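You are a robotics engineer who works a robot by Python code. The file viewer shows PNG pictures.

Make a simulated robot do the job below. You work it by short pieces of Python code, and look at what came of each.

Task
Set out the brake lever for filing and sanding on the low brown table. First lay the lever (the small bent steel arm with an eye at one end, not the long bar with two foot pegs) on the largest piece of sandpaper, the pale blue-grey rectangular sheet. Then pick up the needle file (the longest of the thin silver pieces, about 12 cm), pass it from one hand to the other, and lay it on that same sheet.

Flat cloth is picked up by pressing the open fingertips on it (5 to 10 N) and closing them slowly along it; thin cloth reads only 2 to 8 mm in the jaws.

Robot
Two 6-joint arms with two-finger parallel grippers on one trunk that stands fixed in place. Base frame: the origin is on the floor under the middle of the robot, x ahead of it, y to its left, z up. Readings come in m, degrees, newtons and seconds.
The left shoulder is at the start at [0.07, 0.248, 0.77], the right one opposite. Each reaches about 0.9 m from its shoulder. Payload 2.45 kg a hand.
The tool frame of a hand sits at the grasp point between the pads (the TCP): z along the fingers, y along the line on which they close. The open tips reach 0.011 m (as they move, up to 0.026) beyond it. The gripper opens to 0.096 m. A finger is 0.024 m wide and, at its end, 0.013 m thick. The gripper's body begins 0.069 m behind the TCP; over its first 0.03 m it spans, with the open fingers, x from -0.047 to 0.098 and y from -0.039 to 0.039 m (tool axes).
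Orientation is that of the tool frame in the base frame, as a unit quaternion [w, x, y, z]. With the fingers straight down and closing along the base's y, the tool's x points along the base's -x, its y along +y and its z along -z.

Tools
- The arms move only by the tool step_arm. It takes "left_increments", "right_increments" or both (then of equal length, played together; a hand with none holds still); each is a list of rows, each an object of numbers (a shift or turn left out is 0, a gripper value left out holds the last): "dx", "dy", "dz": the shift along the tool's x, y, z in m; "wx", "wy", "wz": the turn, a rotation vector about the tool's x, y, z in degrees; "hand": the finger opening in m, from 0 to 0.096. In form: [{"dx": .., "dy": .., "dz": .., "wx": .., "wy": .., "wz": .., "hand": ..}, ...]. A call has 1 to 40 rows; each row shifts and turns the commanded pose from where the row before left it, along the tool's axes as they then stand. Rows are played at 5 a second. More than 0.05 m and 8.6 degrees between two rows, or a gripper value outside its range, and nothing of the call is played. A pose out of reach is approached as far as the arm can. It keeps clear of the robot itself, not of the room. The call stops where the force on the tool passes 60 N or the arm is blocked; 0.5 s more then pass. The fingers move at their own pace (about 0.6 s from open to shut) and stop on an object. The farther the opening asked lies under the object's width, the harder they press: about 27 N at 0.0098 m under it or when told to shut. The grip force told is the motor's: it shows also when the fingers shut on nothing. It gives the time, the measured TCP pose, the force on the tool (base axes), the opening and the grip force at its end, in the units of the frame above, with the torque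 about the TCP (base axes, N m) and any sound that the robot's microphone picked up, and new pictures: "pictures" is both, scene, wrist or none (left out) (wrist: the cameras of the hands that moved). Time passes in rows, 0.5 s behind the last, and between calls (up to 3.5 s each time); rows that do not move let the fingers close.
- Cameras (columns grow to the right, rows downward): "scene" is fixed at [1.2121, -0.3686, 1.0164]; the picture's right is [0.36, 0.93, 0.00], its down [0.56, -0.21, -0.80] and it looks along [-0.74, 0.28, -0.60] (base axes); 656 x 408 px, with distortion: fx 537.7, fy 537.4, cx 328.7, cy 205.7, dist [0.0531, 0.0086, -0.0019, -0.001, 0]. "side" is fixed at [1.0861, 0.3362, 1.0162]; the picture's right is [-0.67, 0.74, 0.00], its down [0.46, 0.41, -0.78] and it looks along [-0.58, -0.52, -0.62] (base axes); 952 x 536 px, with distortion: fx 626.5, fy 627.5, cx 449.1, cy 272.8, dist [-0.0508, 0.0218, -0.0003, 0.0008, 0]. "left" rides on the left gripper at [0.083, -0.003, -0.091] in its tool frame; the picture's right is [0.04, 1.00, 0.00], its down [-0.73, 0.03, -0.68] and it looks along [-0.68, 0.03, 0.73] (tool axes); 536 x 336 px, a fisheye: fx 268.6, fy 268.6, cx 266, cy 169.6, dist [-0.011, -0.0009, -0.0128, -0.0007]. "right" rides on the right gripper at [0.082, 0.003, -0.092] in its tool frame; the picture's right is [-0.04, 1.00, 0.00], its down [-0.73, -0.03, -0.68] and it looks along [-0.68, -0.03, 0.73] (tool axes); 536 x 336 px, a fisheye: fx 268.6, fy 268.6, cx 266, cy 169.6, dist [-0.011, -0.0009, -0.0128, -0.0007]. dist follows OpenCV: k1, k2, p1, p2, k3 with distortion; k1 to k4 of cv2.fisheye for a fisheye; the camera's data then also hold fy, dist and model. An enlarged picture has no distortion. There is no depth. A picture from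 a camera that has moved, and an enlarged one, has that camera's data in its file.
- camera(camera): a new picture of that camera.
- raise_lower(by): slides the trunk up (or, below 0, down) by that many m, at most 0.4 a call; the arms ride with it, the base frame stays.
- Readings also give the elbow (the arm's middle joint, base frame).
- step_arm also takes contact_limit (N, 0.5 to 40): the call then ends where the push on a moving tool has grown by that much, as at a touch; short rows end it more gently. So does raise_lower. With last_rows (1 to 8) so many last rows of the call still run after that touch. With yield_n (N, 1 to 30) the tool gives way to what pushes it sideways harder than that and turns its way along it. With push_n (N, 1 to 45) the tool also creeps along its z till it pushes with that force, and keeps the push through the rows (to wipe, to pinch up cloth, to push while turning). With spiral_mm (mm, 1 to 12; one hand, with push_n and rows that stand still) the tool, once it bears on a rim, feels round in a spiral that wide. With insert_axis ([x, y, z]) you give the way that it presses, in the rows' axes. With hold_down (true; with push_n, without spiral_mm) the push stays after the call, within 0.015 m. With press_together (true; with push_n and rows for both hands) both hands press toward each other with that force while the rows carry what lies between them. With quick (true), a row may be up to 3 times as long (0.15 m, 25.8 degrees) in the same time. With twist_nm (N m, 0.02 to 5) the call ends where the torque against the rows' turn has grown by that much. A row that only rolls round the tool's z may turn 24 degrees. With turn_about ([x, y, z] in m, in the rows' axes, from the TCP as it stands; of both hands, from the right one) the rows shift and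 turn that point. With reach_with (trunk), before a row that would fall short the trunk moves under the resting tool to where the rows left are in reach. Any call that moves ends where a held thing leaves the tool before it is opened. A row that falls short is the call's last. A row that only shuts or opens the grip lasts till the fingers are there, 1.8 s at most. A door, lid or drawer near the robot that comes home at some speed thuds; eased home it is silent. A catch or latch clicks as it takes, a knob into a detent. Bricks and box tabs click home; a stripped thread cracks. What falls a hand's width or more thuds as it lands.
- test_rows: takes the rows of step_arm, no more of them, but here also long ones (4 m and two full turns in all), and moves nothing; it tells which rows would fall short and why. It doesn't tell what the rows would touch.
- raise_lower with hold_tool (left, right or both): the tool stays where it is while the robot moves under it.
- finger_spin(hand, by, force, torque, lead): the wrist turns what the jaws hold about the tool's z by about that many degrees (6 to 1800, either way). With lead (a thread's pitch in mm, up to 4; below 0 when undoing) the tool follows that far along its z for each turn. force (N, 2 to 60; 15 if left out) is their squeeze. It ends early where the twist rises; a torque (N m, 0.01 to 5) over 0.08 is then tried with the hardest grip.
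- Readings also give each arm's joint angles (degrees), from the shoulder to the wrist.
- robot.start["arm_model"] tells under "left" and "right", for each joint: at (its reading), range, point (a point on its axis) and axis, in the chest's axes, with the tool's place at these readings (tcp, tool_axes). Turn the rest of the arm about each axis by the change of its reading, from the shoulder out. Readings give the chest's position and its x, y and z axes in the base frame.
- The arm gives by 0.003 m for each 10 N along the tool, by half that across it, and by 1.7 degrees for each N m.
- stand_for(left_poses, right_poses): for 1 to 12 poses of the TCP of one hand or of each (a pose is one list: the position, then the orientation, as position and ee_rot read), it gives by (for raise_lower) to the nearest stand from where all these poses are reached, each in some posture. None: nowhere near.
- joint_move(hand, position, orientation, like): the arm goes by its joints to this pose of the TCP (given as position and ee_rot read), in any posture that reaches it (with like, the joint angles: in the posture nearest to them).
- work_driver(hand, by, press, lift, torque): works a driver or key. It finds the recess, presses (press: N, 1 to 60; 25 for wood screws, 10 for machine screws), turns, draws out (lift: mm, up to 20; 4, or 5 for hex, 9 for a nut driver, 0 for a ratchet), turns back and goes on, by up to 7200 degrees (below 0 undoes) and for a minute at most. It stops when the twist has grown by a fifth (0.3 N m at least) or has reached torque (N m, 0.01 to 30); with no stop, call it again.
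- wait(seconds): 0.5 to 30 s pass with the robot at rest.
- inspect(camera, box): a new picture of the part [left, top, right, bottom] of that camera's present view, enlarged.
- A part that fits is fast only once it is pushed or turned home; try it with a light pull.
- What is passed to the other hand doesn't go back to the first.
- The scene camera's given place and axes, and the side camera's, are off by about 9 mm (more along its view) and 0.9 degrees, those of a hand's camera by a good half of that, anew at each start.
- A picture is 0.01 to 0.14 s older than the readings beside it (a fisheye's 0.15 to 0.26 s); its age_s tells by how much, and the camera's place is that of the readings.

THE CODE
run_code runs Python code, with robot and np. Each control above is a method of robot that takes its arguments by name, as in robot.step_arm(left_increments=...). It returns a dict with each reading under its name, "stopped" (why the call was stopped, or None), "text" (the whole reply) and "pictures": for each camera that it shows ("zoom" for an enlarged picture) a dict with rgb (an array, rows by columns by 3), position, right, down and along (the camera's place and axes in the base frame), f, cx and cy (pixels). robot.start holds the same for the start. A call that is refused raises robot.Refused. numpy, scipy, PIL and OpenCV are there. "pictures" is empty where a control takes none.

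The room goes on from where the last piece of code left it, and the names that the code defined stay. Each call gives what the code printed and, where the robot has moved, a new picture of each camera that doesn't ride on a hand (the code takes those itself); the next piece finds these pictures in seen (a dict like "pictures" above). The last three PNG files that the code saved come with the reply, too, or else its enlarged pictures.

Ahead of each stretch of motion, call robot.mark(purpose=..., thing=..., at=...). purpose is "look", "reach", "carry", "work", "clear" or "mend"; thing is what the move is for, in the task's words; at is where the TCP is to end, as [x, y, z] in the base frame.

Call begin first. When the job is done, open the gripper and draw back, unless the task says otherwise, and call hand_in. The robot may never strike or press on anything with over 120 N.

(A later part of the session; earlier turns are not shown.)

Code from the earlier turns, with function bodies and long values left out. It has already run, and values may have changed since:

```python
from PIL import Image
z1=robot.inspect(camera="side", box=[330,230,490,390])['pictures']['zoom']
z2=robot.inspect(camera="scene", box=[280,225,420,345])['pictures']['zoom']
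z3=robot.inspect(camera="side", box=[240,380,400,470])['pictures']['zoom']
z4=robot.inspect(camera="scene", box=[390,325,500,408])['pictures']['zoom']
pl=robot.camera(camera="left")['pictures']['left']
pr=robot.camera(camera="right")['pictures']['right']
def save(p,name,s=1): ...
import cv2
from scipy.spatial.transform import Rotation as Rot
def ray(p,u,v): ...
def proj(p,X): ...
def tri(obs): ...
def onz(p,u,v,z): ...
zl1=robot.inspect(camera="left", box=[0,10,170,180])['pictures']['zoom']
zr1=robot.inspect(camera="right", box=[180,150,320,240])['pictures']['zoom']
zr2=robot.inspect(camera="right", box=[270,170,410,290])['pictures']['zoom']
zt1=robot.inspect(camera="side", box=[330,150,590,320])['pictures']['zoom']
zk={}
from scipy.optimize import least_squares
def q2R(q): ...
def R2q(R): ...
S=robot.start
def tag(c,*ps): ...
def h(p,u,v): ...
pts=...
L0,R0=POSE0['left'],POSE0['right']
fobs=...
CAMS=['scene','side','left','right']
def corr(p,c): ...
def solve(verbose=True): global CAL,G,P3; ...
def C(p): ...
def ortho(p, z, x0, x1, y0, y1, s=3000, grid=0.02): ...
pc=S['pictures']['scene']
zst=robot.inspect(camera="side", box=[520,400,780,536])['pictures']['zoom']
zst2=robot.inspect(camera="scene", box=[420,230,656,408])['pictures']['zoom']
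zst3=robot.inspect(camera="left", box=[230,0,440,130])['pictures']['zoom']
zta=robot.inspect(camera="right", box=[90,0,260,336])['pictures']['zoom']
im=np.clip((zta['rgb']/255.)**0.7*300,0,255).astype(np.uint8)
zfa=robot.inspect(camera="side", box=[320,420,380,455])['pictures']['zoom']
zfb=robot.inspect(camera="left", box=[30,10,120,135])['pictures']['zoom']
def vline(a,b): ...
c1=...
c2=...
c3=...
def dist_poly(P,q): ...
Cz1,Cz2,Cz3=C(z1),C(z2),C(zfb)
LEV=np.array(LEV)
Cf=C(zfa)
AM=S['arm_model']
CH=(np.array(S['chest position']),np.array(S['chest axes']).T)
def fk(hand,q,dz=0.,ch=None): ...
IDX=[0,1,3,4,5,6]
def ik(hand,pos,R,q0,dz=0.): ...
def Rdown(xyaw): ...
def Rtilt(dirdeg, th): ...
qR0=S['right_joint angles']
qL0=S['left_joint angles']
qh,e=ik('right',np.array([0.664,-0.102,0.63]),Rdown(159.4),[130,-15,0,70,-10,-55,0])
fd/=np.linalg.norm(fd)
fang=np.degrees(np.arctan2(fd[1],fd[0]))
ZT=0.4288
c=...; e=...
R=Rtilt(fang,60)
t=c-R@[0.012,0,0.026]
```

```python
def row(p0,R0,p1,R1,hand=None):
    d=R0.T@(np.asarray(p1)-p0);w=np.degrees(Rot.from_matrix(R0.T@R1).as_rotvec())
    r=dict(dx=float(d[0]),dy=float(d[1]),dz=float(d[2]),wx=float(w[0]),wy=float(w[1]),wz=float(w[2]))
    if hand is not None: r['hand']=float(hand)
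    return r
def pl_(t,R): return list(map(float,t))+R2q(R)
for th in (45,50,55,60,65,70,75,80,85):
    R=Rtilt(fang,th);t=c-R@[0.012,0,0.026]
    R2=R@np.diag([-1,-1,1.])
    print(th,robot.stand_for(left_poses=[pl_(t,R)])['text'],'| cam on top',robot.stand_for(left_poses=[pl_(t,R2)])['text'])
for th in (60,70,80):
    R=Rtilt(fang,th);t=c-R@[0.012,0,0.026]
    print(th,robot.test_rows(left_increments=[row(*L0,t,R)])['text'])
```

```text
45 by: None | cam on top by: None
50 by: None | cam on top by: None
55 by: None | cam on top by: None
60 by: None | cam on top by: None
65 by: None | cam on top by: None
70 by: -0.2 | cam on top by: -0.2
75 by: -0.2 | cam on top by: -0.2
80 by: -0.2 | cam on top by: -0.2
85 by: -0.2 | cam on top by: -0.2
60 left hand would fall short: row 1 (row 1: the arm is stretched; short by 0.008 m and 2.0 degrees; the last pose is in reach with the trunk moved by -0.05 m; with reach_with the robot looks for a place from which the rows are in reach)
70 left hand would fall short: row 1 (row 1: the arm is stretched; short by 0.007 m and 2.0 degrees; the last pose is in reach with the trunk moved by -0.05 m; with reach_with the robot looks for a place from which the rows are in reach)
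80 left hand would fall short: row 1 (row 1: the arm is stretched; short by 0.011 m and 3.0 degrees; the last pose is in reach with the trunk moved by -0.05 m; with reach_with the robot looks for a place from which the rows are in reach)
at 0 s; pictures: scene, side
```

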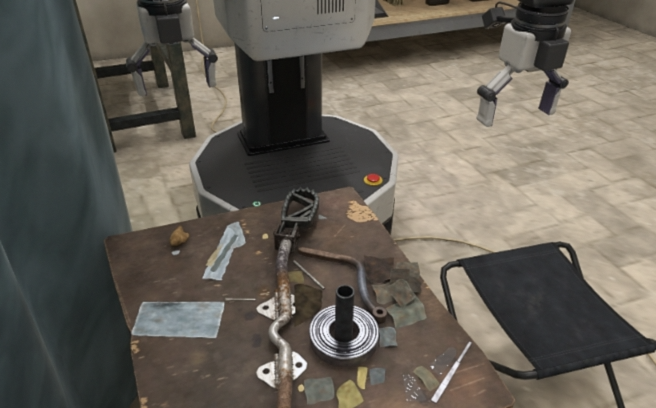

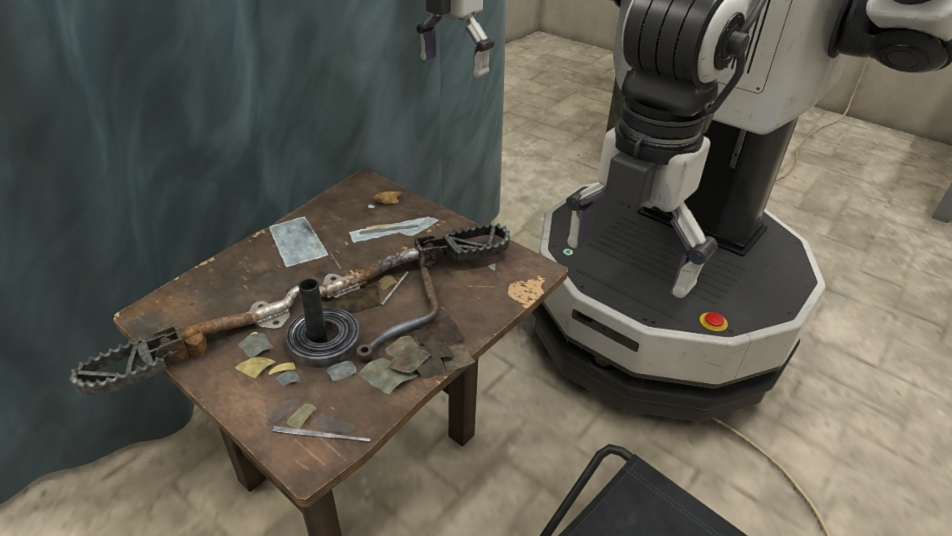

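```python
SH=np.array([P3['sheet'+k][:2] for k in 'ABCD']);SC=SH.mean(0)
LV=np.vstack([LEV[:,:2],P3['eye'][:2]])
sl=np.r_[0,np.cumsum(np.linalg.norm(np.diff(LV,axis=0),axis=1))]
ss=np.linspace(0,sl[-1],110);LVd=np.stack([np.interp(ss,sl,LV[:,i]) for i in (0,1)],1)
rad=np.where(ss<0.07,0.0045,0.006);rad[-1]=0.010
w=np.where(ss<0.07,85.,110.)*(ss[1]*1000);w[ss>sl[-1]-0.01]=0;w[-1]=3400
COM=(LVd*w[:,None]).sum(0)/w.sum();BB=((LVd-rad[:,None]).min(0)+(LVd+rad[:,None]).max(0))/2
print(COM,BB,w.sum()*7.85e-6,SC)
def inside(P):
    P=np.atleast_2d(P);m=[]
    for i in range(4):
        a,b=SH[i],SH[(i+1)%4];n=np.array([-(b-a)[1],(b-a)[0]]);n/=np.linalg.norm(n)
        if (SC-a)@n<0:n=-n
        m.append((P-a)@n)
    return np.min(m,0)
def r2(a): a=np.radians(a);return np.array([[np.cos(a),-np.sin(a)],[np.sin(a),np.cos(a)]])
GL=np.array([0.663,-0.1018])
zsh=robot.inspect(camera="side", box=[200,170,430,320])['pictures']['zoom'];tag('side',zsh)
def layout(g,a,fc,fa,gs=0.022):
    T=lambda P:(P-GL)@r2(a).T+g
    L=T(LVd);d=r2(fa)@[1,0];n=np.array([-d[1],d[0]])
    F=fc+np.linspace(-.056,.056,40)[:,None]*d
    fing=np.array([fc+d*(gs+i)+n*j for i in np.linspace(-.012,.012,5) for j in (-.021,.021)])
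    gap=lambda Q:(np.linalg.norm(Q[:,None]-L[None],axis=2)-rad).min()
    print('frac',(inside(L)>0).mean().round(2),'com',inside(T(COM)),'bb',inside(T(BB)),'file in',inside(F).min().round(4),inside(fc),'gap',round(gap(F)-.003,4),'finger',round(gap(fing),4),'tip',L[0],'eye',L[-1])
    x0,y0,s=0.56,-0.50,2400
    im=ortho(C(zsh),0.429,x0,0.76,y0,-0.25,s,0.05)
    px=lambda p:(int((p[1]-y0)*s),int((p[0]-x0)*s))
    for p,r in zip(L,rad):cv2.circle(im,px(p),int(r*s),(60,60,120),-1)
    cv2.line(im,px(F[0]),px(F[-1]),(255,255,255),12)
    cv2.circle(im,px(T(COM)),4,(255,0,0),-1);cv2.circle(im,px(T(BB)),4,(255,0,255),-1)
    for p in fing:cv2.circle(im,px(p),2,(255,128,0),-1)
    return im
ims=[layout(np.array([0.636,-0.360]),47,np.array([0.666,-0.383]),-113),
layout(np.array([0.638,-0.355]),42,np.array([0.664,-0.383]),-116),
layout(np.array([0.634,-0.358]),52,np.array([0.666,-0.383]),-113),
layout(np.array([0.640,-0.352]),47,np.array([0.666,-0.383]),-114)]
Image.fromarray(np.vstack([np.hstack(ims[:2]),np.hstack(ims[2:])])).save('a.png')
```

```text
[ 0.66   -0.1165] [ 0.6595 -0.1336] 0.18866083352294896 [ 0.6454 -0.3753]
frac 0.65 com [0.0296] bb [0.0171] file in 0.0018 [0.0093] gap -0.0026 finger 0.0159 tip [ 0.6242 -0.476 ] eye [ 0.696 -0.306]
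frac 0.57 com [0.0289] bb [0.0186] file in 0.0015 [0.0111] gap -0.004 finger 0.0153 tip [ 0.6161 -0.4695] eye [ 0.7025 -0.3064]
frac 0.64 com [0.0277] bb [0.0187] file in 0.0018 [0.0093] gap 0.0047 finger 0.0137 tip [ 0.6323 -0.4746] eye [ 0.6891 -0.2989]
frac 0.65 com [0.0305] bb [0.0166] file in 0.0019 [0.0093] gap 0.0007 finger 0.0111 tip [ 0.6282 -0.468 ] eye [ 0.7   -0.298]
at 0 s; pictures: a.png
```

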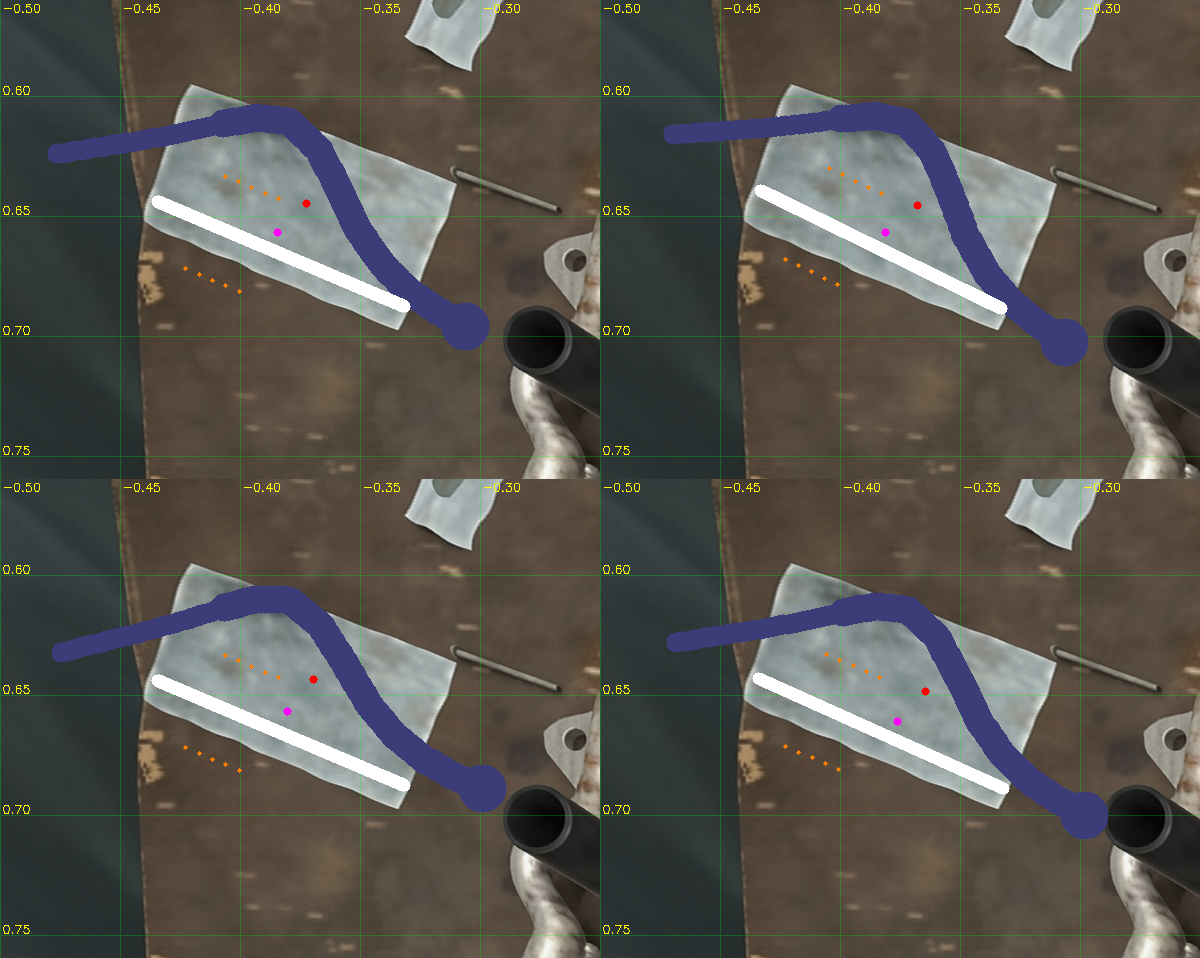

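```python
GP=np.array([0.638,-0.351]);AP=55
Image.fromarray(layout(GP,AP,np.array([0.6655,-0.383]),-113)).save('a.png')
i=np.argmin(np.linalg.norm(LVd-GL,axis=1));d=LVd[i+6]-LVd[i-6];print(LVd[i],np.degrees(np.arctan2(d[1],d[0])))
DZ=-0.14
for nm,p,R in [('grasp',[*GL,0.457],Rdown(160)),('lift',[*GL,0.57],Rdown(160)),('place',[*GP,0.457],Rdown(215)),('place up',[*GP,0.57],Rdown(215)),('hand',[0.66,-0.2,0.58],Rdown(275)),('hand up',[0.66,-0.2,0.64],Rdown(275)),('file',[0.657,-0.403,0.456],Rdown(247)),('file up',[0.657,-0.403,0.56],Rdown(247))]:
    q,e=ik('right',np.array(p),R,qh,DZ);print(nm,q.round(0),round(e,4),fk('right',q,DZ)[2][3])
FLIP=np.diag([-1,-1,1.])
RF=Rtilt(fang,72)@FLIP;tF=c-RF@[-0.012,0,0.026]
from scipy.spatial.transform import Slerp
q=np.array(qL0);sp=Slerp([0,1],Rot.from_matrix([L0[1],RF]))
for s in np.linspace(0,1,11):
    q,e=ik('left',(L0[0]+[0,0,DZ])*(1-s)+(tF+[0,0,0.03])*s,sp(s).as_matrix(),q,DZ);t,A,P=fk('left',q,DZ);print(q.round(0),round(e,4),t,t+A@[0.098,0,-0.069],P[5])
print(ik('left',np.array([0.655,-0.11,0.58]),Rtilt(-85,72)@FLIP,q,DZ))
for uv in [(420,820),(330,1000),(640,640),(600,850)]:
    o,d=ray(C(zta),uv[0]/2,uv[1]/2);print([o+d*(y-o[1])/d[1] for y in (-0.5,-0.57)])
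```

```text
frac 0.65 com [0.0293] bb [0.0172] file in 0.0017 [0.0098] gap 0.0034 finger 0.0054 tip [ 0.6424 -0.4675] eye [ 0.6899 -0.2891]
[ 0.6637 -0.1022] -20.320275847028835
grasp [124. -16.   0.  66.  10. -58.  28.] 0.0 [ 0.3871 -0.1448  0.8044]
lift [132. -15.   0.  59.  10. -72.  28.] 0.0 [ 0.362  -0.1501  0.8461]
place [129.  13.   0.  77. -10. -52. -39.] 0.0 [ 0.376  -0.329   0.8329]
place up [137.  12.   0.  71.  -9. -66. -39.] 0.0 [ 0.343  -0.3244  0.8768]
hand [134.  -5.   0.  65.   4. -69. -93.] 0.0 [ 0.3586 -0.2141  0.8687]
hand up [137.  -5.   0.  58.   4. -78. -92.] 0.0 [ 0.3494 -0.216   0.8796]
file [125.  17.   0.  67. -12. -57. -75.] 0.0 [ 0.383  -0.3585  0.8067]
file up [132.  16.   0.  61. -12. -70. -75.] 0.0 [ 0.3587 -0.3535  0.8464]
[135. -12.   0.  78.  10. -57.   3.] 0.0 [0.6268 0.1532 0.5179] [0.5289 0.1531 0.5871] [0.6272 0.1527 0.7245]
[130.  -9.   0.  69.  16. -64.  10.] 0.0 [0.6465 0.1371 0.5139] [0.5545 0.1292 0.5903] [0.6589 0.1652 0.7183]
[125.  -7.   0.  61.  22. -69.  18.] 0.0 [0.6663 0.121  0.51  ] [0.5819 0.1076 0.594 ] [0.6849 0.1787 0.7075]
[120.  -6.   0.  54.  30. -72.  26.] 0.0 [0.686  0.1049 0.506 ] [0.6105 0.0885 0.5977] [0.7049 0.1916 0.6926]
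[116.  -4.   0.  48.  37. -73.  34.] 0.0 [0.7057 0.0888 0.502 ] [0.64   0.0722 0.6009] [0.7188 0.2023 0.6742]
[112.  -4.   0.  45.  46. -72.  42.] 0.0 [0.7255 0.0727 0.4981] [0.6697 0.0585 0.6032] [0.7271 0.2094 0.653 ]
[110.  -3.   0.  43.  54. -69.  48.] 0.0 [0.7452 0.0566 0.4941] [0.6992 0.0474 0.6044] [0.7303 0.2115 0.6301]
[108.  -4.   0.  44.  64. -64.  53.] 0.0 [0.7649 0.0405 0.4901] [0.7278 0.0386 0.6041] [0.7294 0.2075 0.6065]
[106.  -5.   0.  45.  74. -58.  57.] 0.0 [0.7846 0.0245 0.4862] [0.7552 0.0317 0.6021] [0.7254 0.197  0.5832]
[105.  -6.   0.  46.  86. -52.  60.] 0.0 [0.8044 0.0084 0.4822] [0.7808 0.0262 0.5983] [0.7198 0.1794 0.5615]
[103.  -9.   0.  46.  99. -46.  61.] 0.0 [ 0.8241 -0.0077  0.4782] [0.8043 0.0215 0.5928] [0.7139 0.1549 0.5421]
(array([125.6341, -19.1267,   0.    ,  72.6592,  96.4454, -69.7257,
        55.552 ]), np.float64(1.1436812037601188e-10))
[array([ 0.5546, -0.5   ,  0.6285]), array([ 0.6517, -0.57  ,  0.5885])]
[array([ 0.553 , -0.5   ,  0.6967]), array([ 0.6495, -0.57  ,  0.6805])]
[array([ 0.7447, -0.5   ,  0.3765]), array([ 0.9081, -0.57  ,  0.2485])]
[array([ 0.7804, -0.5   ,  0.5625]), array([ 0.9563, -0.57  ,  0.4994])]
at 0 s; pictures: a.png
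```

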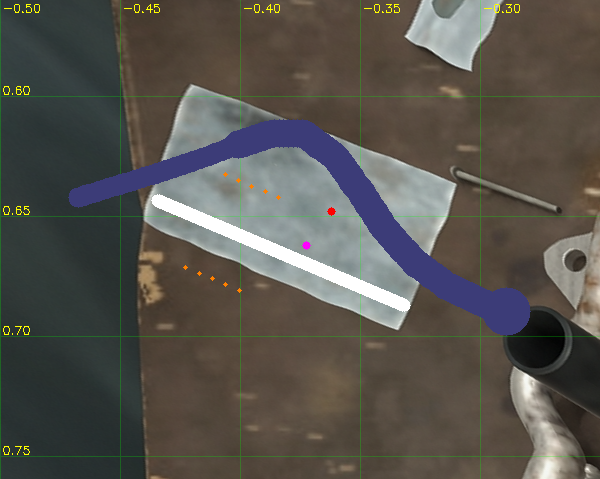

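```python
ST={}
def upd(r):
    for k,v in r.items():
        if k not in('pictures','text'): ST[k]=v
    print(r['text']);return r
upd(S)
def pose(hd): return np.array(ST[hd+'_position']),q2R(ST[hd+'_ee_rot'])
GL=np.array([0.663,-0.1019]);RG=Rdown(159.7)
robot.mark(purpose="reach",thing="brake lever",at=[0.663,-0.1019,0.457])
r=upd(robot.joint_move(hand="right",position=[0.663,-0.1019,0.645],orientation=R2q(RG),like=[float(v) for v in qh]))
if r['stopped'] is None and np.linalg.norm(pose('right')[0]-[0.663,-0.1019,0.645])<0.01:
    r=upd(robot.raise_lower(by=-0.14))
p1=robot.camera(camera="right")['pictures']['right'];tag('right',p1)
def overlay(p,X,name,s=2,col=(255,0,0)):
    im=cv2.resize(np.asarray(p['rgb']).astype(np.uint8),None,fx=s,fy=s,interpolation=cv2.INTER_CUBIC)
    for u,v in proj(C(p),X): cv2.circle(im,(int(round((u+.5)*s-.5)),int(round((v+.5)*s-.5))),2,col,-1)
    Image.fromarray(im).save(name)
p2=robot.inspect(camera="right",box=[170,10,370,210])['pictures']['zoom'];tag('right',p2)
overlay(p2,np.vstack([LEV]+list(P3.values())),'a.png')
```

```text
time_s: 0.0
left_position: [0.6268, 0.1532, 0.6579]
left_ee_rot: [-0.001, 0.0, 1.0, 0.001]
left_force: [0.3, 0.0, -0.2]
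left_torque: [-0.01, 0.0, -0.01]
left_opening: 0.0961
left_finger_force: 0.1
left_joint angles: [136.0, -11.8, 0.0, 79.3, 10.1, -56.3, 2.6]
left_elbow: [0.3492, 0.1714, 1.0163]
right_position: [0.3544, -0.3036, 0.6556]
right_ee_rot: [-0.002, 0.0, 1.0, 0.001]
right_force: [-0.3, -0.1, 0.0]
right_torque: [-0.01, 0.02, 0.0]
right_opening: 0.096
right_finger_force: 0.0
right_joint angles: [168.3, 19.8, 0.0, 139.5, 143.1, 33.6, -152.2]
right_elbow: [0.1754, -0.3758, 1.1102]
trunk travel left (down, up): [-0.254, 0.586]
chest position: [0.0023, -0.0, 0.7685]
chest axes: [[1.0, 0.0, -0.0034], [0.0, 1.0, 0.0009], [0.0034, -0.0009, 1.0]]
time_s: 3.6
left_position: [0.6267, 0.1536, 0.658]
left_ee_rot: [-0.001, 0.0, 1.0, 0.001]
left_force: [0.4, 0.5, 0.0]
left_torque: [-0.01, 0.0, -0.02]
left_opening: 0.0961
left_finger_force: 0.0
left_joint angles: [136.2, -11.9, 0.0, 79.5, 10.2, -56.3, 2.6]
left_elbow: [0.346, 0.1736, 1.0122]
right_position: [0.6642, -0.1025, 0.6454]
right_ee_rot: [-0.001, 0.175, 0.985, 0.0]
right_force: [0.3, -0.4, 0.1]
right_torque: [0.02, 0.03, 0.01]
right_opening: 0.096
right_finger_force: 0.0
right_joint angles: [128.3, -15.8, 0.0, 64.8, 11.0, -62.7, 27.6]
right_elbow: [0.3746, -0.1458, 0.9675]
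trunk travel left (down, up): [-0.254, 0.586]
chest position: [0.0031, 0.0007, 0.7697]
chest axes: [[1.0, 0.0, -0.0046], [0.0, 1.0, -0.0002], [0.0046, 0.0002, 1.0]]
time_s: 6.0
left_position: [0.627, 0.154, 0.5173]
left_ee_rot: [-0.001, 0.0, 1.0, 0.0]
left_force: [-0.3, -0.1, 1.0]
left_torque: [0.02, 0.01, -0.03]
left_opening: 0.0961
left_finger_force: 0.0
left_joint angles: [136.1, -11.8, 0.0, 79.3, 10.1, -56.5, 2.7]
left_elbow: [0.3477, 0.173, 0.8724]
right_position: [0.6636, -0.1011, 0.5042]
right_ee_rot: [-0.001, 0.173, 0.985, 0.001]
right_force: [-0.1, 0.7, 0.5]
right_torque: [-0.02, 0.01, -0.03]
right_opening: 0.096
right_finger_force: 0.0
right_joint angles: [128.3, -15.8, 0.0, 64.9, 11.1, -62.5, 27.5]
right_elbow: [0.374, -0.1479, 0.8289]
trunk travel left (down, up): [-0.114, 0.726]
chest position: [0.0031, 0.0003, 0.6295]
chest axes: [[1.0, 0.0, -0.0046], [0.0, 1.0, -0.0002], [0.0046, 0.0002, 1.0]]
at 6 s; pictures: scene, side, a.png
```

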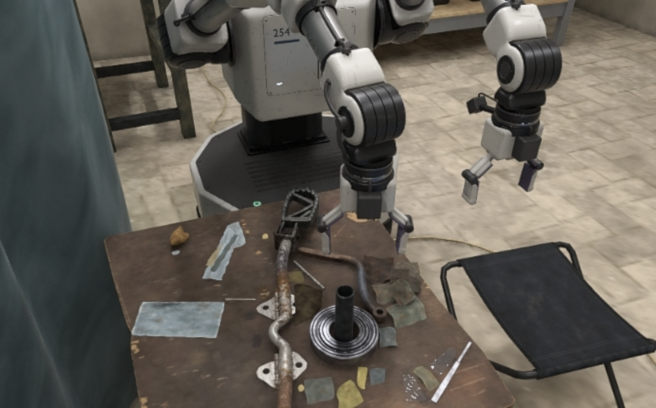

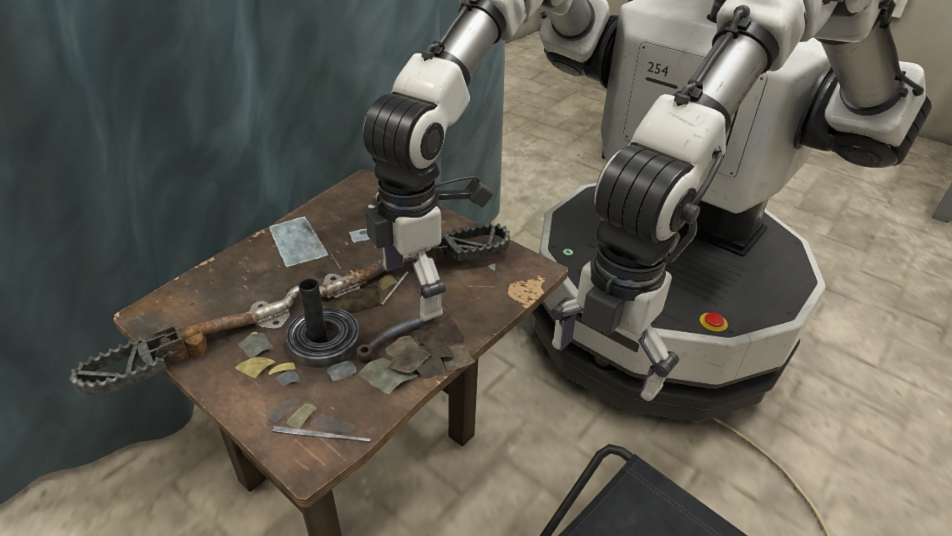

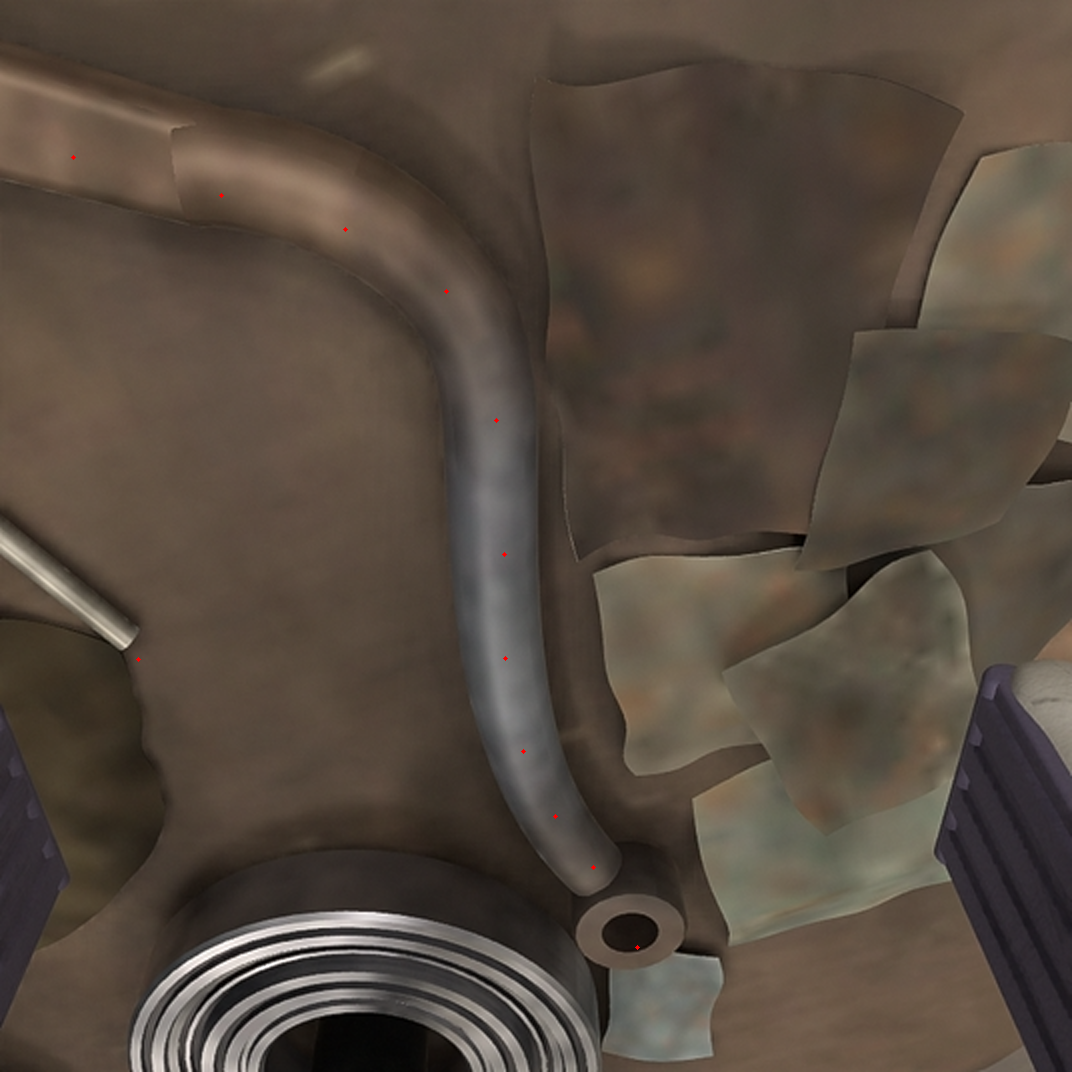

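```python
R1=pose('right');L1=pose('left')
def camtool(p,ps_): 
    t,R=ps_;return R.T@(p['position']-t),R.T@p['along'],R.T@p['right']
print(camtool(pr,R0));print(camtool(p1,R1));print(camtool(pl,L0))
p3=robot.inspect(camera="right",box=[40,0,260,200])['pictures']['zoom'];tag('right',p3)
overlay(p3,np.vstack([LEV]+list(P3.values())),'a.png')
def fpts(ps_,op=None):
    t,R=ps_;return np.array([t+R@(g*[sx,sy,1]) for g in (G[:3],G[3:]) for sx in(-1,1) for sy in (-1,1)])
p4=robot.inspect(camera="scene",box=[305,195,430,270])['pictures']['zoom'];tag('scene',p4);overlay(p4,fpts(R1),'b.png')
p5=robot.inspect(camera="right",box=[130,110,420,260])['pictures']['zoom'];tag('right',p5);overlay(p5,np.vstack([fpts(R1)]+list(P3.values())),'c.png')
```

```text
(array([ 0.0811,  0.0048, -0.0943]), array([-0.6802, -0.0277,  0.7325]), array([-0.0409,  0.9992, -0.0002]))
(array([ 0.0818,  0.0031, -0.0921]), array([-0.6794, -0.0281,  0.7332]), array([-0.0415,  0.9991, -0.0002]))
(array([ 0.0823, -0.0031, -0.0918]), array([-0.6787,  0.0274,  0.7339]), array([ 0.0403,  0.9992, -0.    ]))
at 6 s; pictures: a.png, b.png, c.png
```

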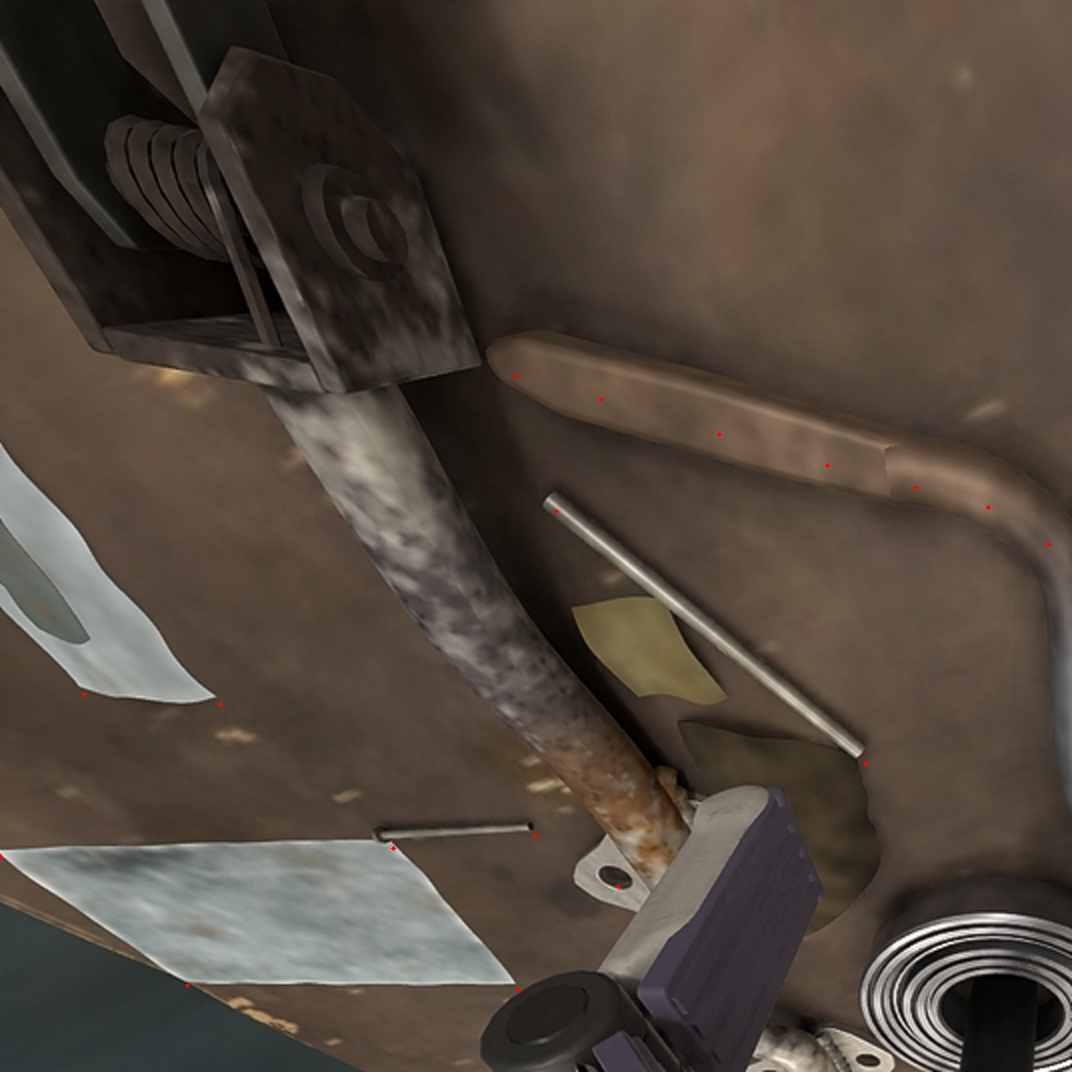

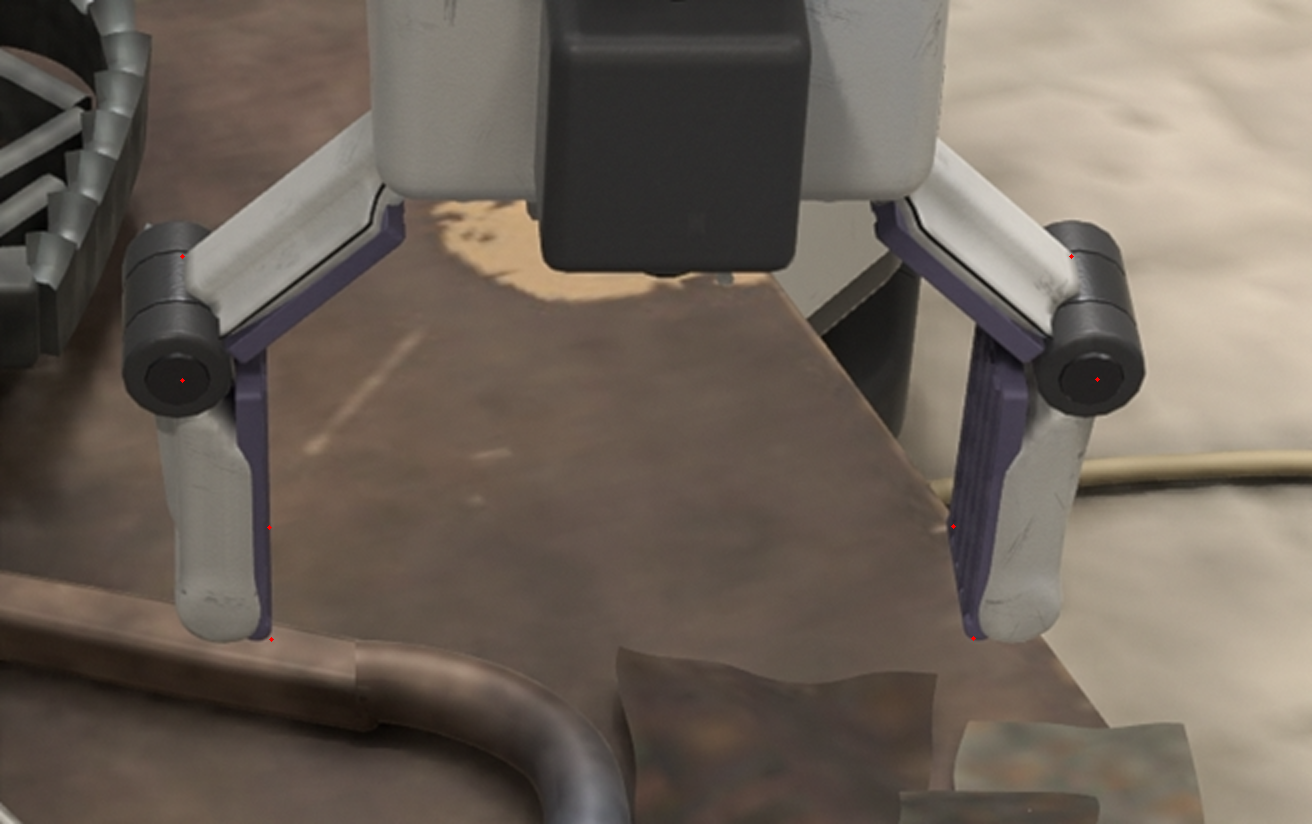

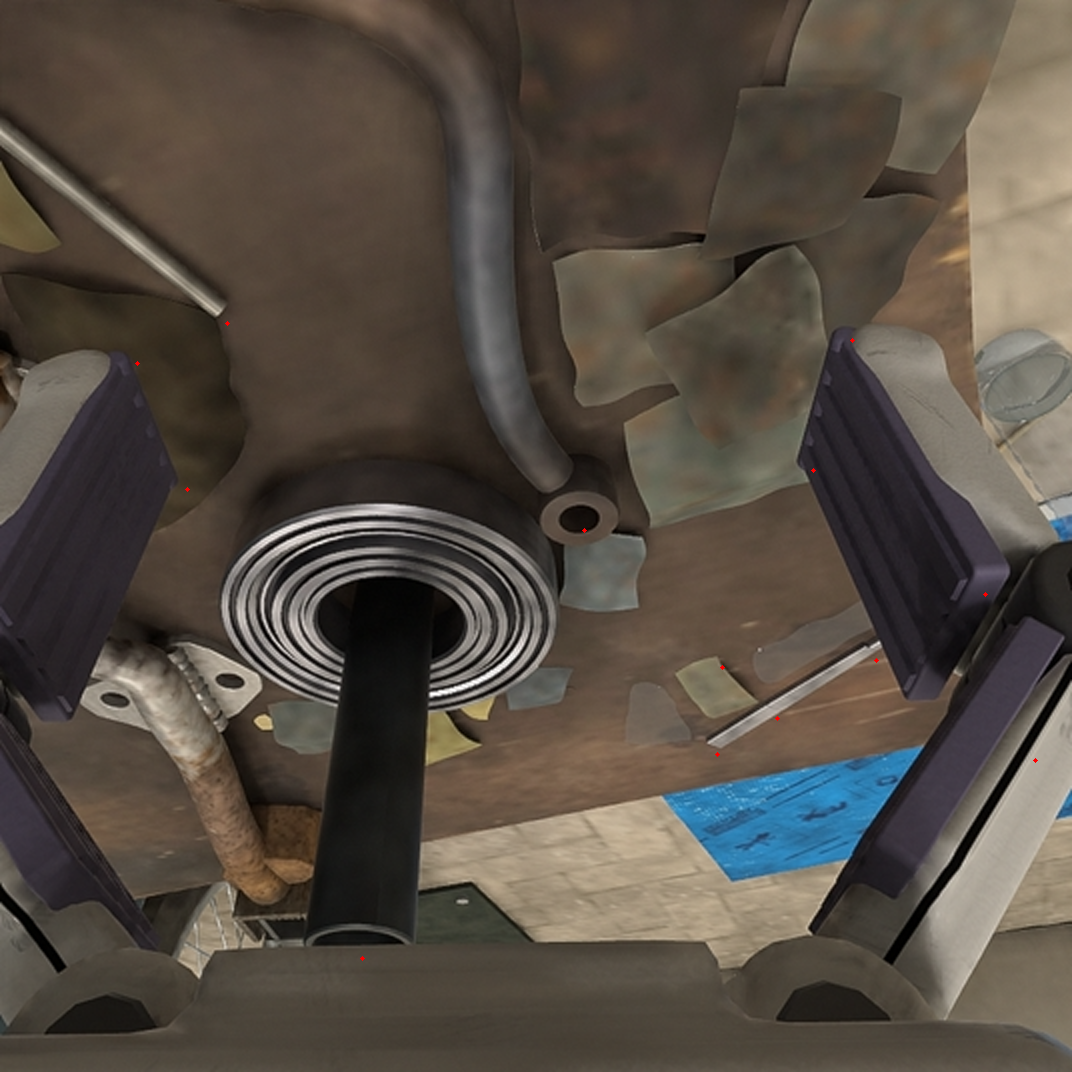

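```python
def mount(p,ps_):
    t,R=ps_;A=np.stack([p['right'],p['down'],p['along']],1);U,_,Vt=np.linalg.svd(A);return R.T@(p['position']-t),R.T@U@Vt
MT={'right':mount(p1,R1),'left':mount(pl,L0)}
POSES={'L0':L0,'R0':R0,'R1':R1}
def ptag(n,*ps):
    for p in ps: p['pose']=n
ptag('L0',pl,zl1,zk['l1'],zk['l2'],zfb,zst3);ptag('R0',pr,zr1,zr2,zk['r1'],zk['r2'],zta);ptag('R1',p1,p2,p3,p5)
fobs=[(p,u,v,'L0' if ps_ is L0 else 'R0',sx,sy,k) for p,u,v,ps_,sx,sy,k in fobs]
fobs+=[h(p4,177,380)+('R1',-1,-1,'k'),h(p4,1092,380)+('R1',-1,1,'k'),
 h(p5,123,352)+('R1',1,-1,'p'),h(p5,178,479)+('R1',-1,-1,'p'),h(p5,834,329)+('R1',1,1,'p'),h(p5,798,460)+('R1',-1,1,'p')]
pts['eye']+=[h(p2,629,932)];pts['pin1']+=[h(p3,549,497)];pts['pin2']+=[h(p2,131,638)]
pts['strip2']+=[h(p3,216,697)];pts['nailtip']+=[h(p3,531,827)];pts['sheetC']+=[h(p3,515,984)];pts['hole']+=[h(p3,614,877)]
pts['fileW']+=[h(p5,713,745)];pts['filemid']+=[h(p5,868,649)];pts['green']+=[h(p5,717,657)]
DP={}
def true_pose(n,dp):
    t,R=POSES[n];d=dp.get(n,np.zeros(6));return t+d[:3],Rot.from_rotvec(d[3:]).as_matrix()@R
def corr2(p,cal,dp):
    if p['cam'] in MT:
        t,R=true_pose(p['pose'],dp);mt,mR=MT[p['cam']];p=dict(p);p['position']=t+R@mt;p['right'],p['down'],p['along']=(R@mR).T
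    return corr(p,cal[p['cam']])
def C(p): return corr2(p,CAL,DP)
def solve(verbose=True):
    global CAL,P3,G,DP
    names=list(pts);pn=list(POSES);o0=30+6*len(pn)
    x0=np.concatenate([CAL[c] for c in CAMS]+[G,np.zeros(6*len(pn))]+[tri([(C(p),u,v) for p,u,v in pts[n]])[0] for n in names])
    def res(x,show=False):
        cal={c:x[6*i:6*i+6] for i,c in enumerate(CAMS)};g=x[24:30];r=[];dp={n:x[30+6*i:36+6*i] for i,n in enumerate(pn)};cache={}
        def cc(p):
            if id(p) not in cache: cache[id(p)]=corr2(p,cal,dp)
            return cache[id(p)]
        for c in CAMS:
            s=1 if c in('scene','side') else .6
            r+=list(cal[c][:3]/(np.array([.006,.006,.009])*s))+list(cal[c][3:]/np.radians(.6*s))
        for n in pn: r+=list(dp[n][:3]/(0.002 if n=='R0' else 0.0008))+list(dp[n][3:]/np.radians(.15))
        r+=[(g[3]-.012)/.0005,(g[4]-.048)/.0005,(g[5]-.011)/.0005]
        for i,n in enumerate(names):
            X=x[o0+3*i:o0+3+3*i]
            for p,u,v in pts[n]:
                e=proj(cc(p),X)[0]-[u,v];sg=np.hypot(1.0,p['f']*0.0004/np.linalg.norm(X-p['position']));r+=list(e/sg)
                if show and np.linalg.norm(e/sg)>2: print(n,p['cam'],e)
        for p,u,v,n,sx,sy,k in fobs:
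            t,R=true_pose(n,dp);X=t+R@((g[:3] if k=='k' else g[3:])*[sx,sy,1])
            e=proj(cc(p),X)[0]-[u,v];sg=np.hypot(1.5,p['f']*0.0004/np.linalg.norm(X-p['position']));r+=list(e/sg)
            if show and np.linalg.norm(e/sg)>2: print('f',p['cam'],k,e)
        return np.array(r)
    o=least_squares(res,x0,x_scale=0.01,loss='soft_l1',max_nfev=30);x=o.x;res(x,verbose)
    CAL={c:x[6*i:6*i+6] for i,c in enumerate(CAMS)};G=x[24:30];DP={n:x[30+6*i:36+6*i] for i,n in enumerate(pn)}
    P3={n:x[o0+3*i:o0+3+3*i] for i,n in enumerate(names)}
    print('cost',o.cost,'G',G)
    for c in CAMS: print(c,CAL[c][:3],np.degrees(CAL[c][3:]))
    for n in pn: print(n,DP[n][:3],np.degrees(DP[n][3:]))
    for n in names: print(n,P3[n])
solve()
for uv in [(492,420),(495,500),(497,560),(503,640)]:
    print(onz(C(p2),uv[0]/2,uv[1]/2,0.435))
print('width',onz(C(p2),448/2,250,0.435),onz(C(p2),538/2,250,0.435))
```

```text
cost 16.32754889868978 G [ 0.0134  0.0612 -0.0362  0.0121  0.0486  0.0109]
scene [0.0006 0.0014 0.006 ] [ 1.0218  0.152  -0.6151]
side [-0.0015  0.0049  0.0089] [-0.463   0.3675 -0.0723]
left [-0.0053  0.006   0.0115] [ 0.1665 -0.0631  0.4895]
right [ 0.0013 -0.0008  0.0067] [-0.2714  0.3915 -0.0435]
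L0 [-0.0001  0.0003 -0.0001] [ 0.029  -0.0003 -0.0404]
R0 [0.0004 0.0002 0.0005] [-0.07   -0.0506  0.0594]
R1 [ 0.     -0.0003  0.0001] [ 0.041  -0.0151 -0.0153]
sheetA [ 0.5949 -0.4187  0.4288]
sheetB [ 0.6362 -0.3087  0.4287]
sheetC [ 0.6971 -0.3326  0.4289]
sheetD [ 0.6514 -0.4385  0.4286]
nailtip [ 0.648  -0.2649  0.4298]
eye [ 0.7428 -0.1083  0.4423]
pin1 [ 0.5878 -0.1866  0.431 ]
pin2 [ 0.6623 -0.1626  0.4312]
tube [ 0.7652 -0.1726  0.5261]
hole [ 0.6705 -0.2556  0.4325]
fileW [ 0.8881 -0.1026  0.4305]
fileT [ 0.8255 -0.0104  0.4309]
filemid [ 0.8478 -0.0433  0.4307]
filemid2 [ 0.8712 -0.078   0.4305]
strip1 [ 0.5749 -0.3302  0.4287]
strip2 [ 0.5891 -0.3027  0.4288]
tri [ 0.4974 -0.095   0.4295]
button [ 0.1732 -0.1532  0.2546]
green [ 0.8361 -0.09    0.4288]
[ 0.6503 -0.0963  0.435 ]
[ 0.6608 -0.1003  0.435 ]
[ 0.6694 -0.1036  0.435 ]
[ 0.6822 -0.1078  0.435 ]
width [ 0.6584 -0.1064  0.435 ] [ 0.6631 -0.0947  0.435 ]
at 6 s; pictures: none, as the robot has not moved
```

```python
def rows_from(p0,R0,path):
    out=[]
    for p,R,hd in path:
        out.append(row(p0,R0,p,R,hd));p0,R0=np.asarray(p,float),R
    return out
def ease(n): 
    s=np.arange(1,n+1)/n;return 0.35*s+0.65*(3*s**2-2*s**3)
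def line(p0,R0,p1,R1,n,h0=None,h1=None):
    sp=Slerp([0,1],Rot.from_matrix([R0,R1]))
    return [(p0*(1-s)+np.asarray(p1)*s,sp(min(s,1)).as_matrix(),None if h1 is None else (h1 if h0 is None else h0*(1-s)+h1*s)) for s in ease(n)]
def upd(r,hands=('left','right')):
    for k,v in r.items():
        if k not in('pictures','text'): ST[k]=v
    print('\n'.join(l for l in r['text'].split('\n') if not l.startswith(('chest axes',)+tuple(x+'_' for x in('left','right') if x not in hands))),'\nstopped:',r['stopped']);return r
GL2=np.array([0.662,-0.1008])
p,R=pose('right')
path=line(p,R,[*GL2,0.457],RG,6)
path=[(a,b,hd) for (a,b,_),hd in zip(path,[0.075,0.055,0.04,0.03,0.03,0.03])]
r=upd(robot.step_arm(right_increments=rows_from(p,R,path),contact_limit=6),['right'])
p6=robot.inspect(camera="right",box=[170,70,370,230])['pictures']['zoom'];save(p6,'a.png',2)
p7=robot.inspect(camera="scene",box=[310,225,420,295])['pictures']['zoom'];save(p7,'b.png',2)
```

```text
time_s: 9.0
right_position: [0.6616, -0.1021, 0.4573]
right_ee_rot: [0.001, 0.18, 0.984, 0.0]
right_force: [0.7, -0.2, 1.9]
right_torque: [-0.01, -0.02, 0.0]
right_opening: 0.0301
right_finger_force: 0.0
right_joint angles: [124.9, -16.2, 0.0, 67.3, 10.9, -56.7, 28.2]
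right_elbow: [0.3843, -0.1419, 0.8099]
right joints allow a turn about the tool's z of: [140.0, -200.0]
trunk travel left (down, up): [-0.114, 0.726]
chest position: [0.0031, 0.0003, 0.6294] 
stopped: None
at 9 s; pictures: scene, side, a.png, b.png
```

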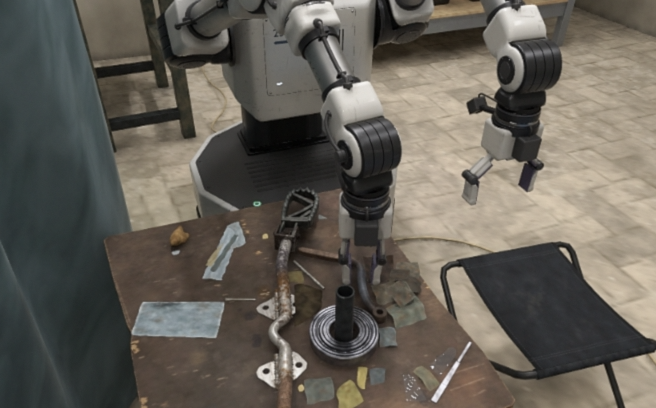

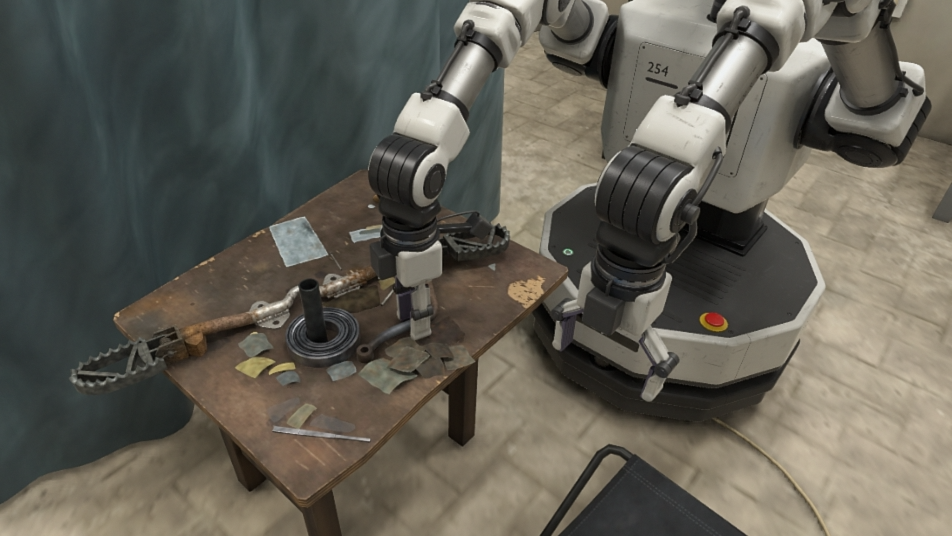

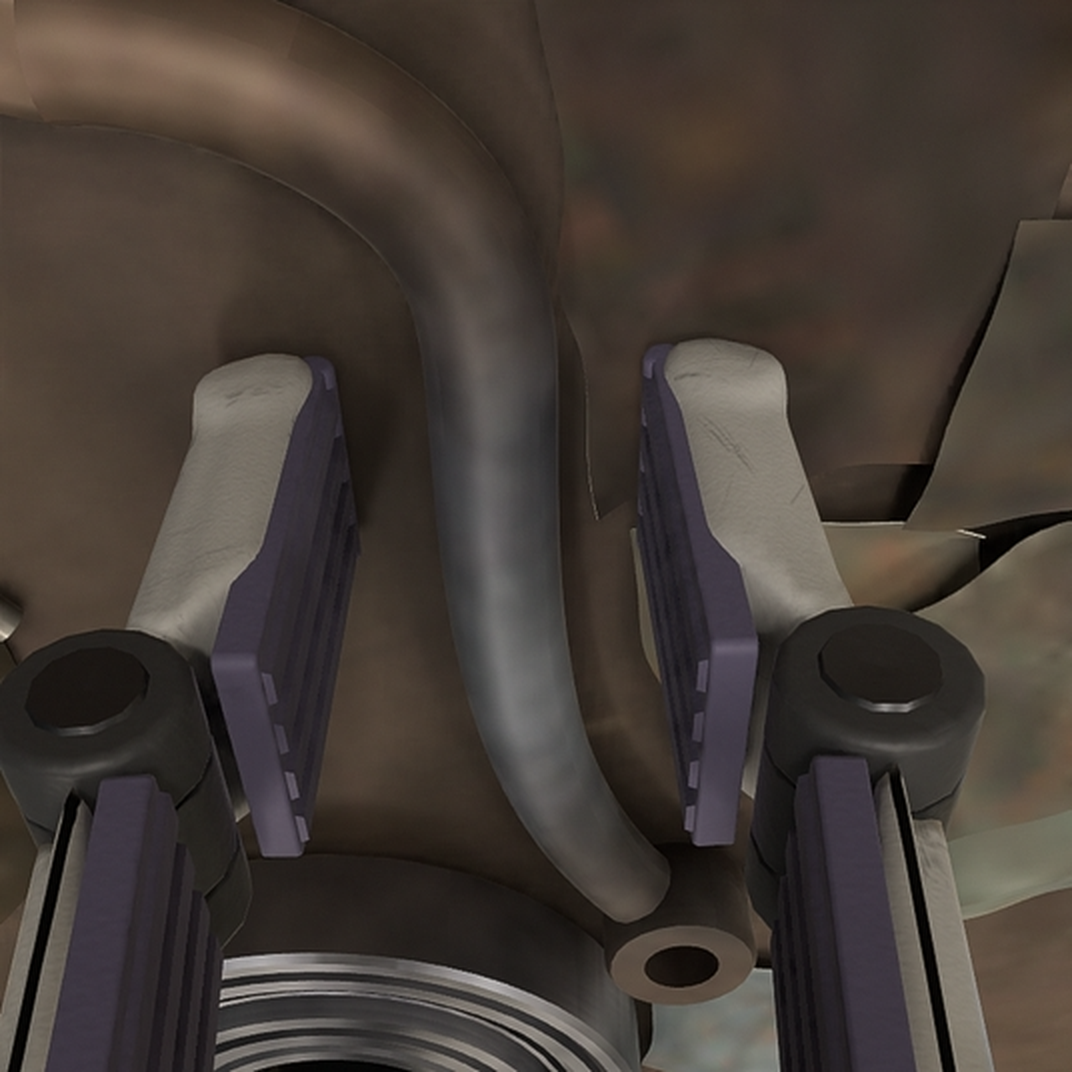

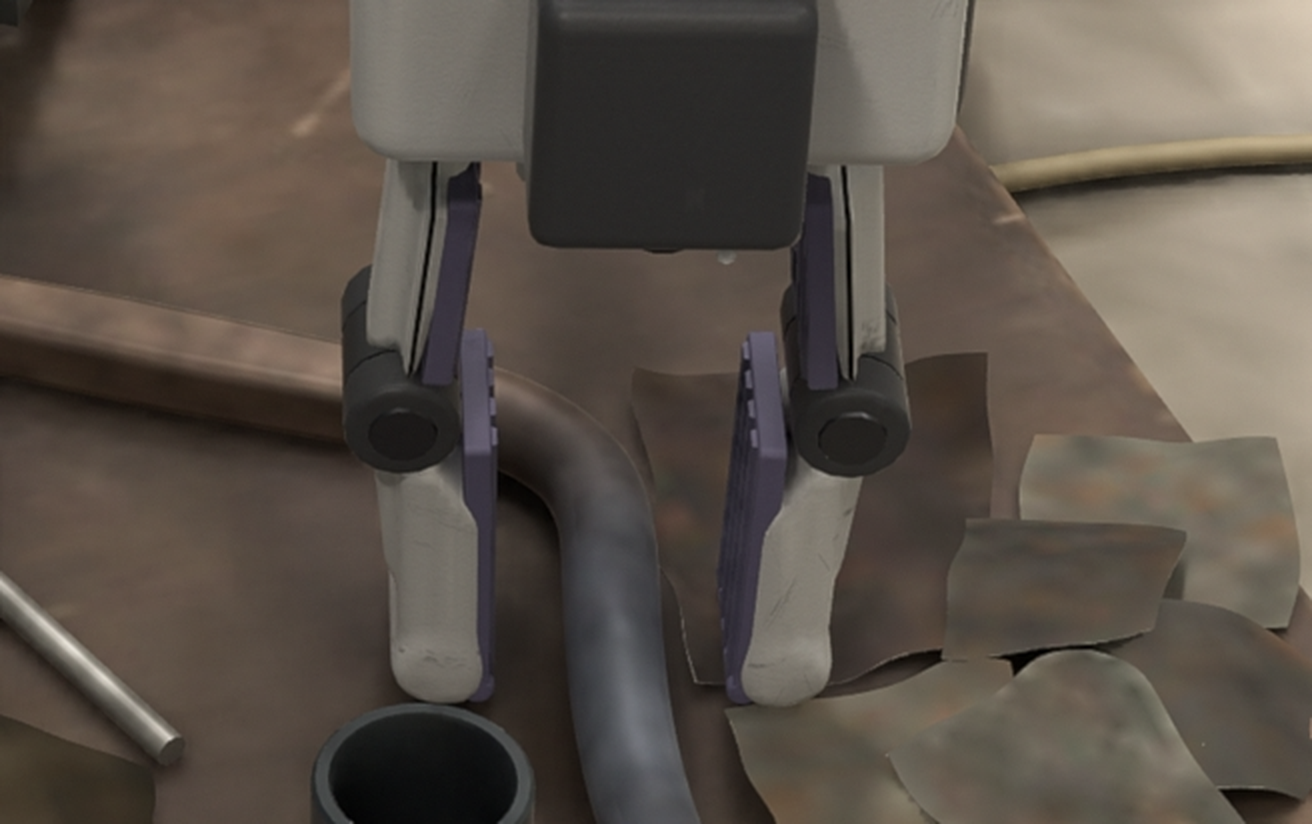

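```python
POSES['R2']=pose('right');tag('right',p6);ptag('R2',p6);tag('scene',p7)
t,R=POSES['R2']
def on_tool_plane(p,u,v,n,ax,val):
    t,R=true_pose(n,DP);o,d=ray(C(p),u,v);o=R.T@(o-t);d=R.T@d;return o+d*(val-o[ax])/d[ax]
for pp,u,v,x in [(p7,492,700,-.012),(p7,728,703,-.012),(p7,402,433,-.0134),(p7,852,437,-.0134),(p6,330,357,.012),(p6,646,345,.012),(p6,87,686,.0134),(p6,880,662,.0134)]:
    X=on_tool_plane(*h(pp,u,v),'R2',0,x);print(X,t+R@X)
p8=robot.inspect(camera="side",box=[385,305,475,360])['pictures']['zoom'];tag('side',p8);save(p8,'a.png')
print('scrap corner',tri([(C(p6),597/2,519/2),(C(p7),697/2,684/2)]))
```

```text
[-0.012  -0.0151  0.027 ] [ 0.6675 -0.1205  0.4303]
[-0.012   0.0156  0.0271] [ 0.6784 -0.0917  0.4302]
[-0.0134 -0.028  -0.0206] [ 0.6642 -0.1331  0.4779]
[-0.0134  0.0284 -0.0205] [ 0.6842 -0.0803  0.4779]
[ 0.012  -0.0156  0.0262] [ 0.6449 -0.1124  0.4311]
[0.012  0.0155 0.0264] [ 0.6559 -0.0834  0.4309]
[ 0.0134 -0.0282 -0.0205] [ 0.639  -0.1238  0.4778]
[ 0.0134  0.0282 -0.0205] [ 0.659  -0.071   0.4777]
scrap corner (array([ 0.6744, -0.0948,  0.4309]), [0.0004, 0.0004])
at 9 s; pictures: a.png
```

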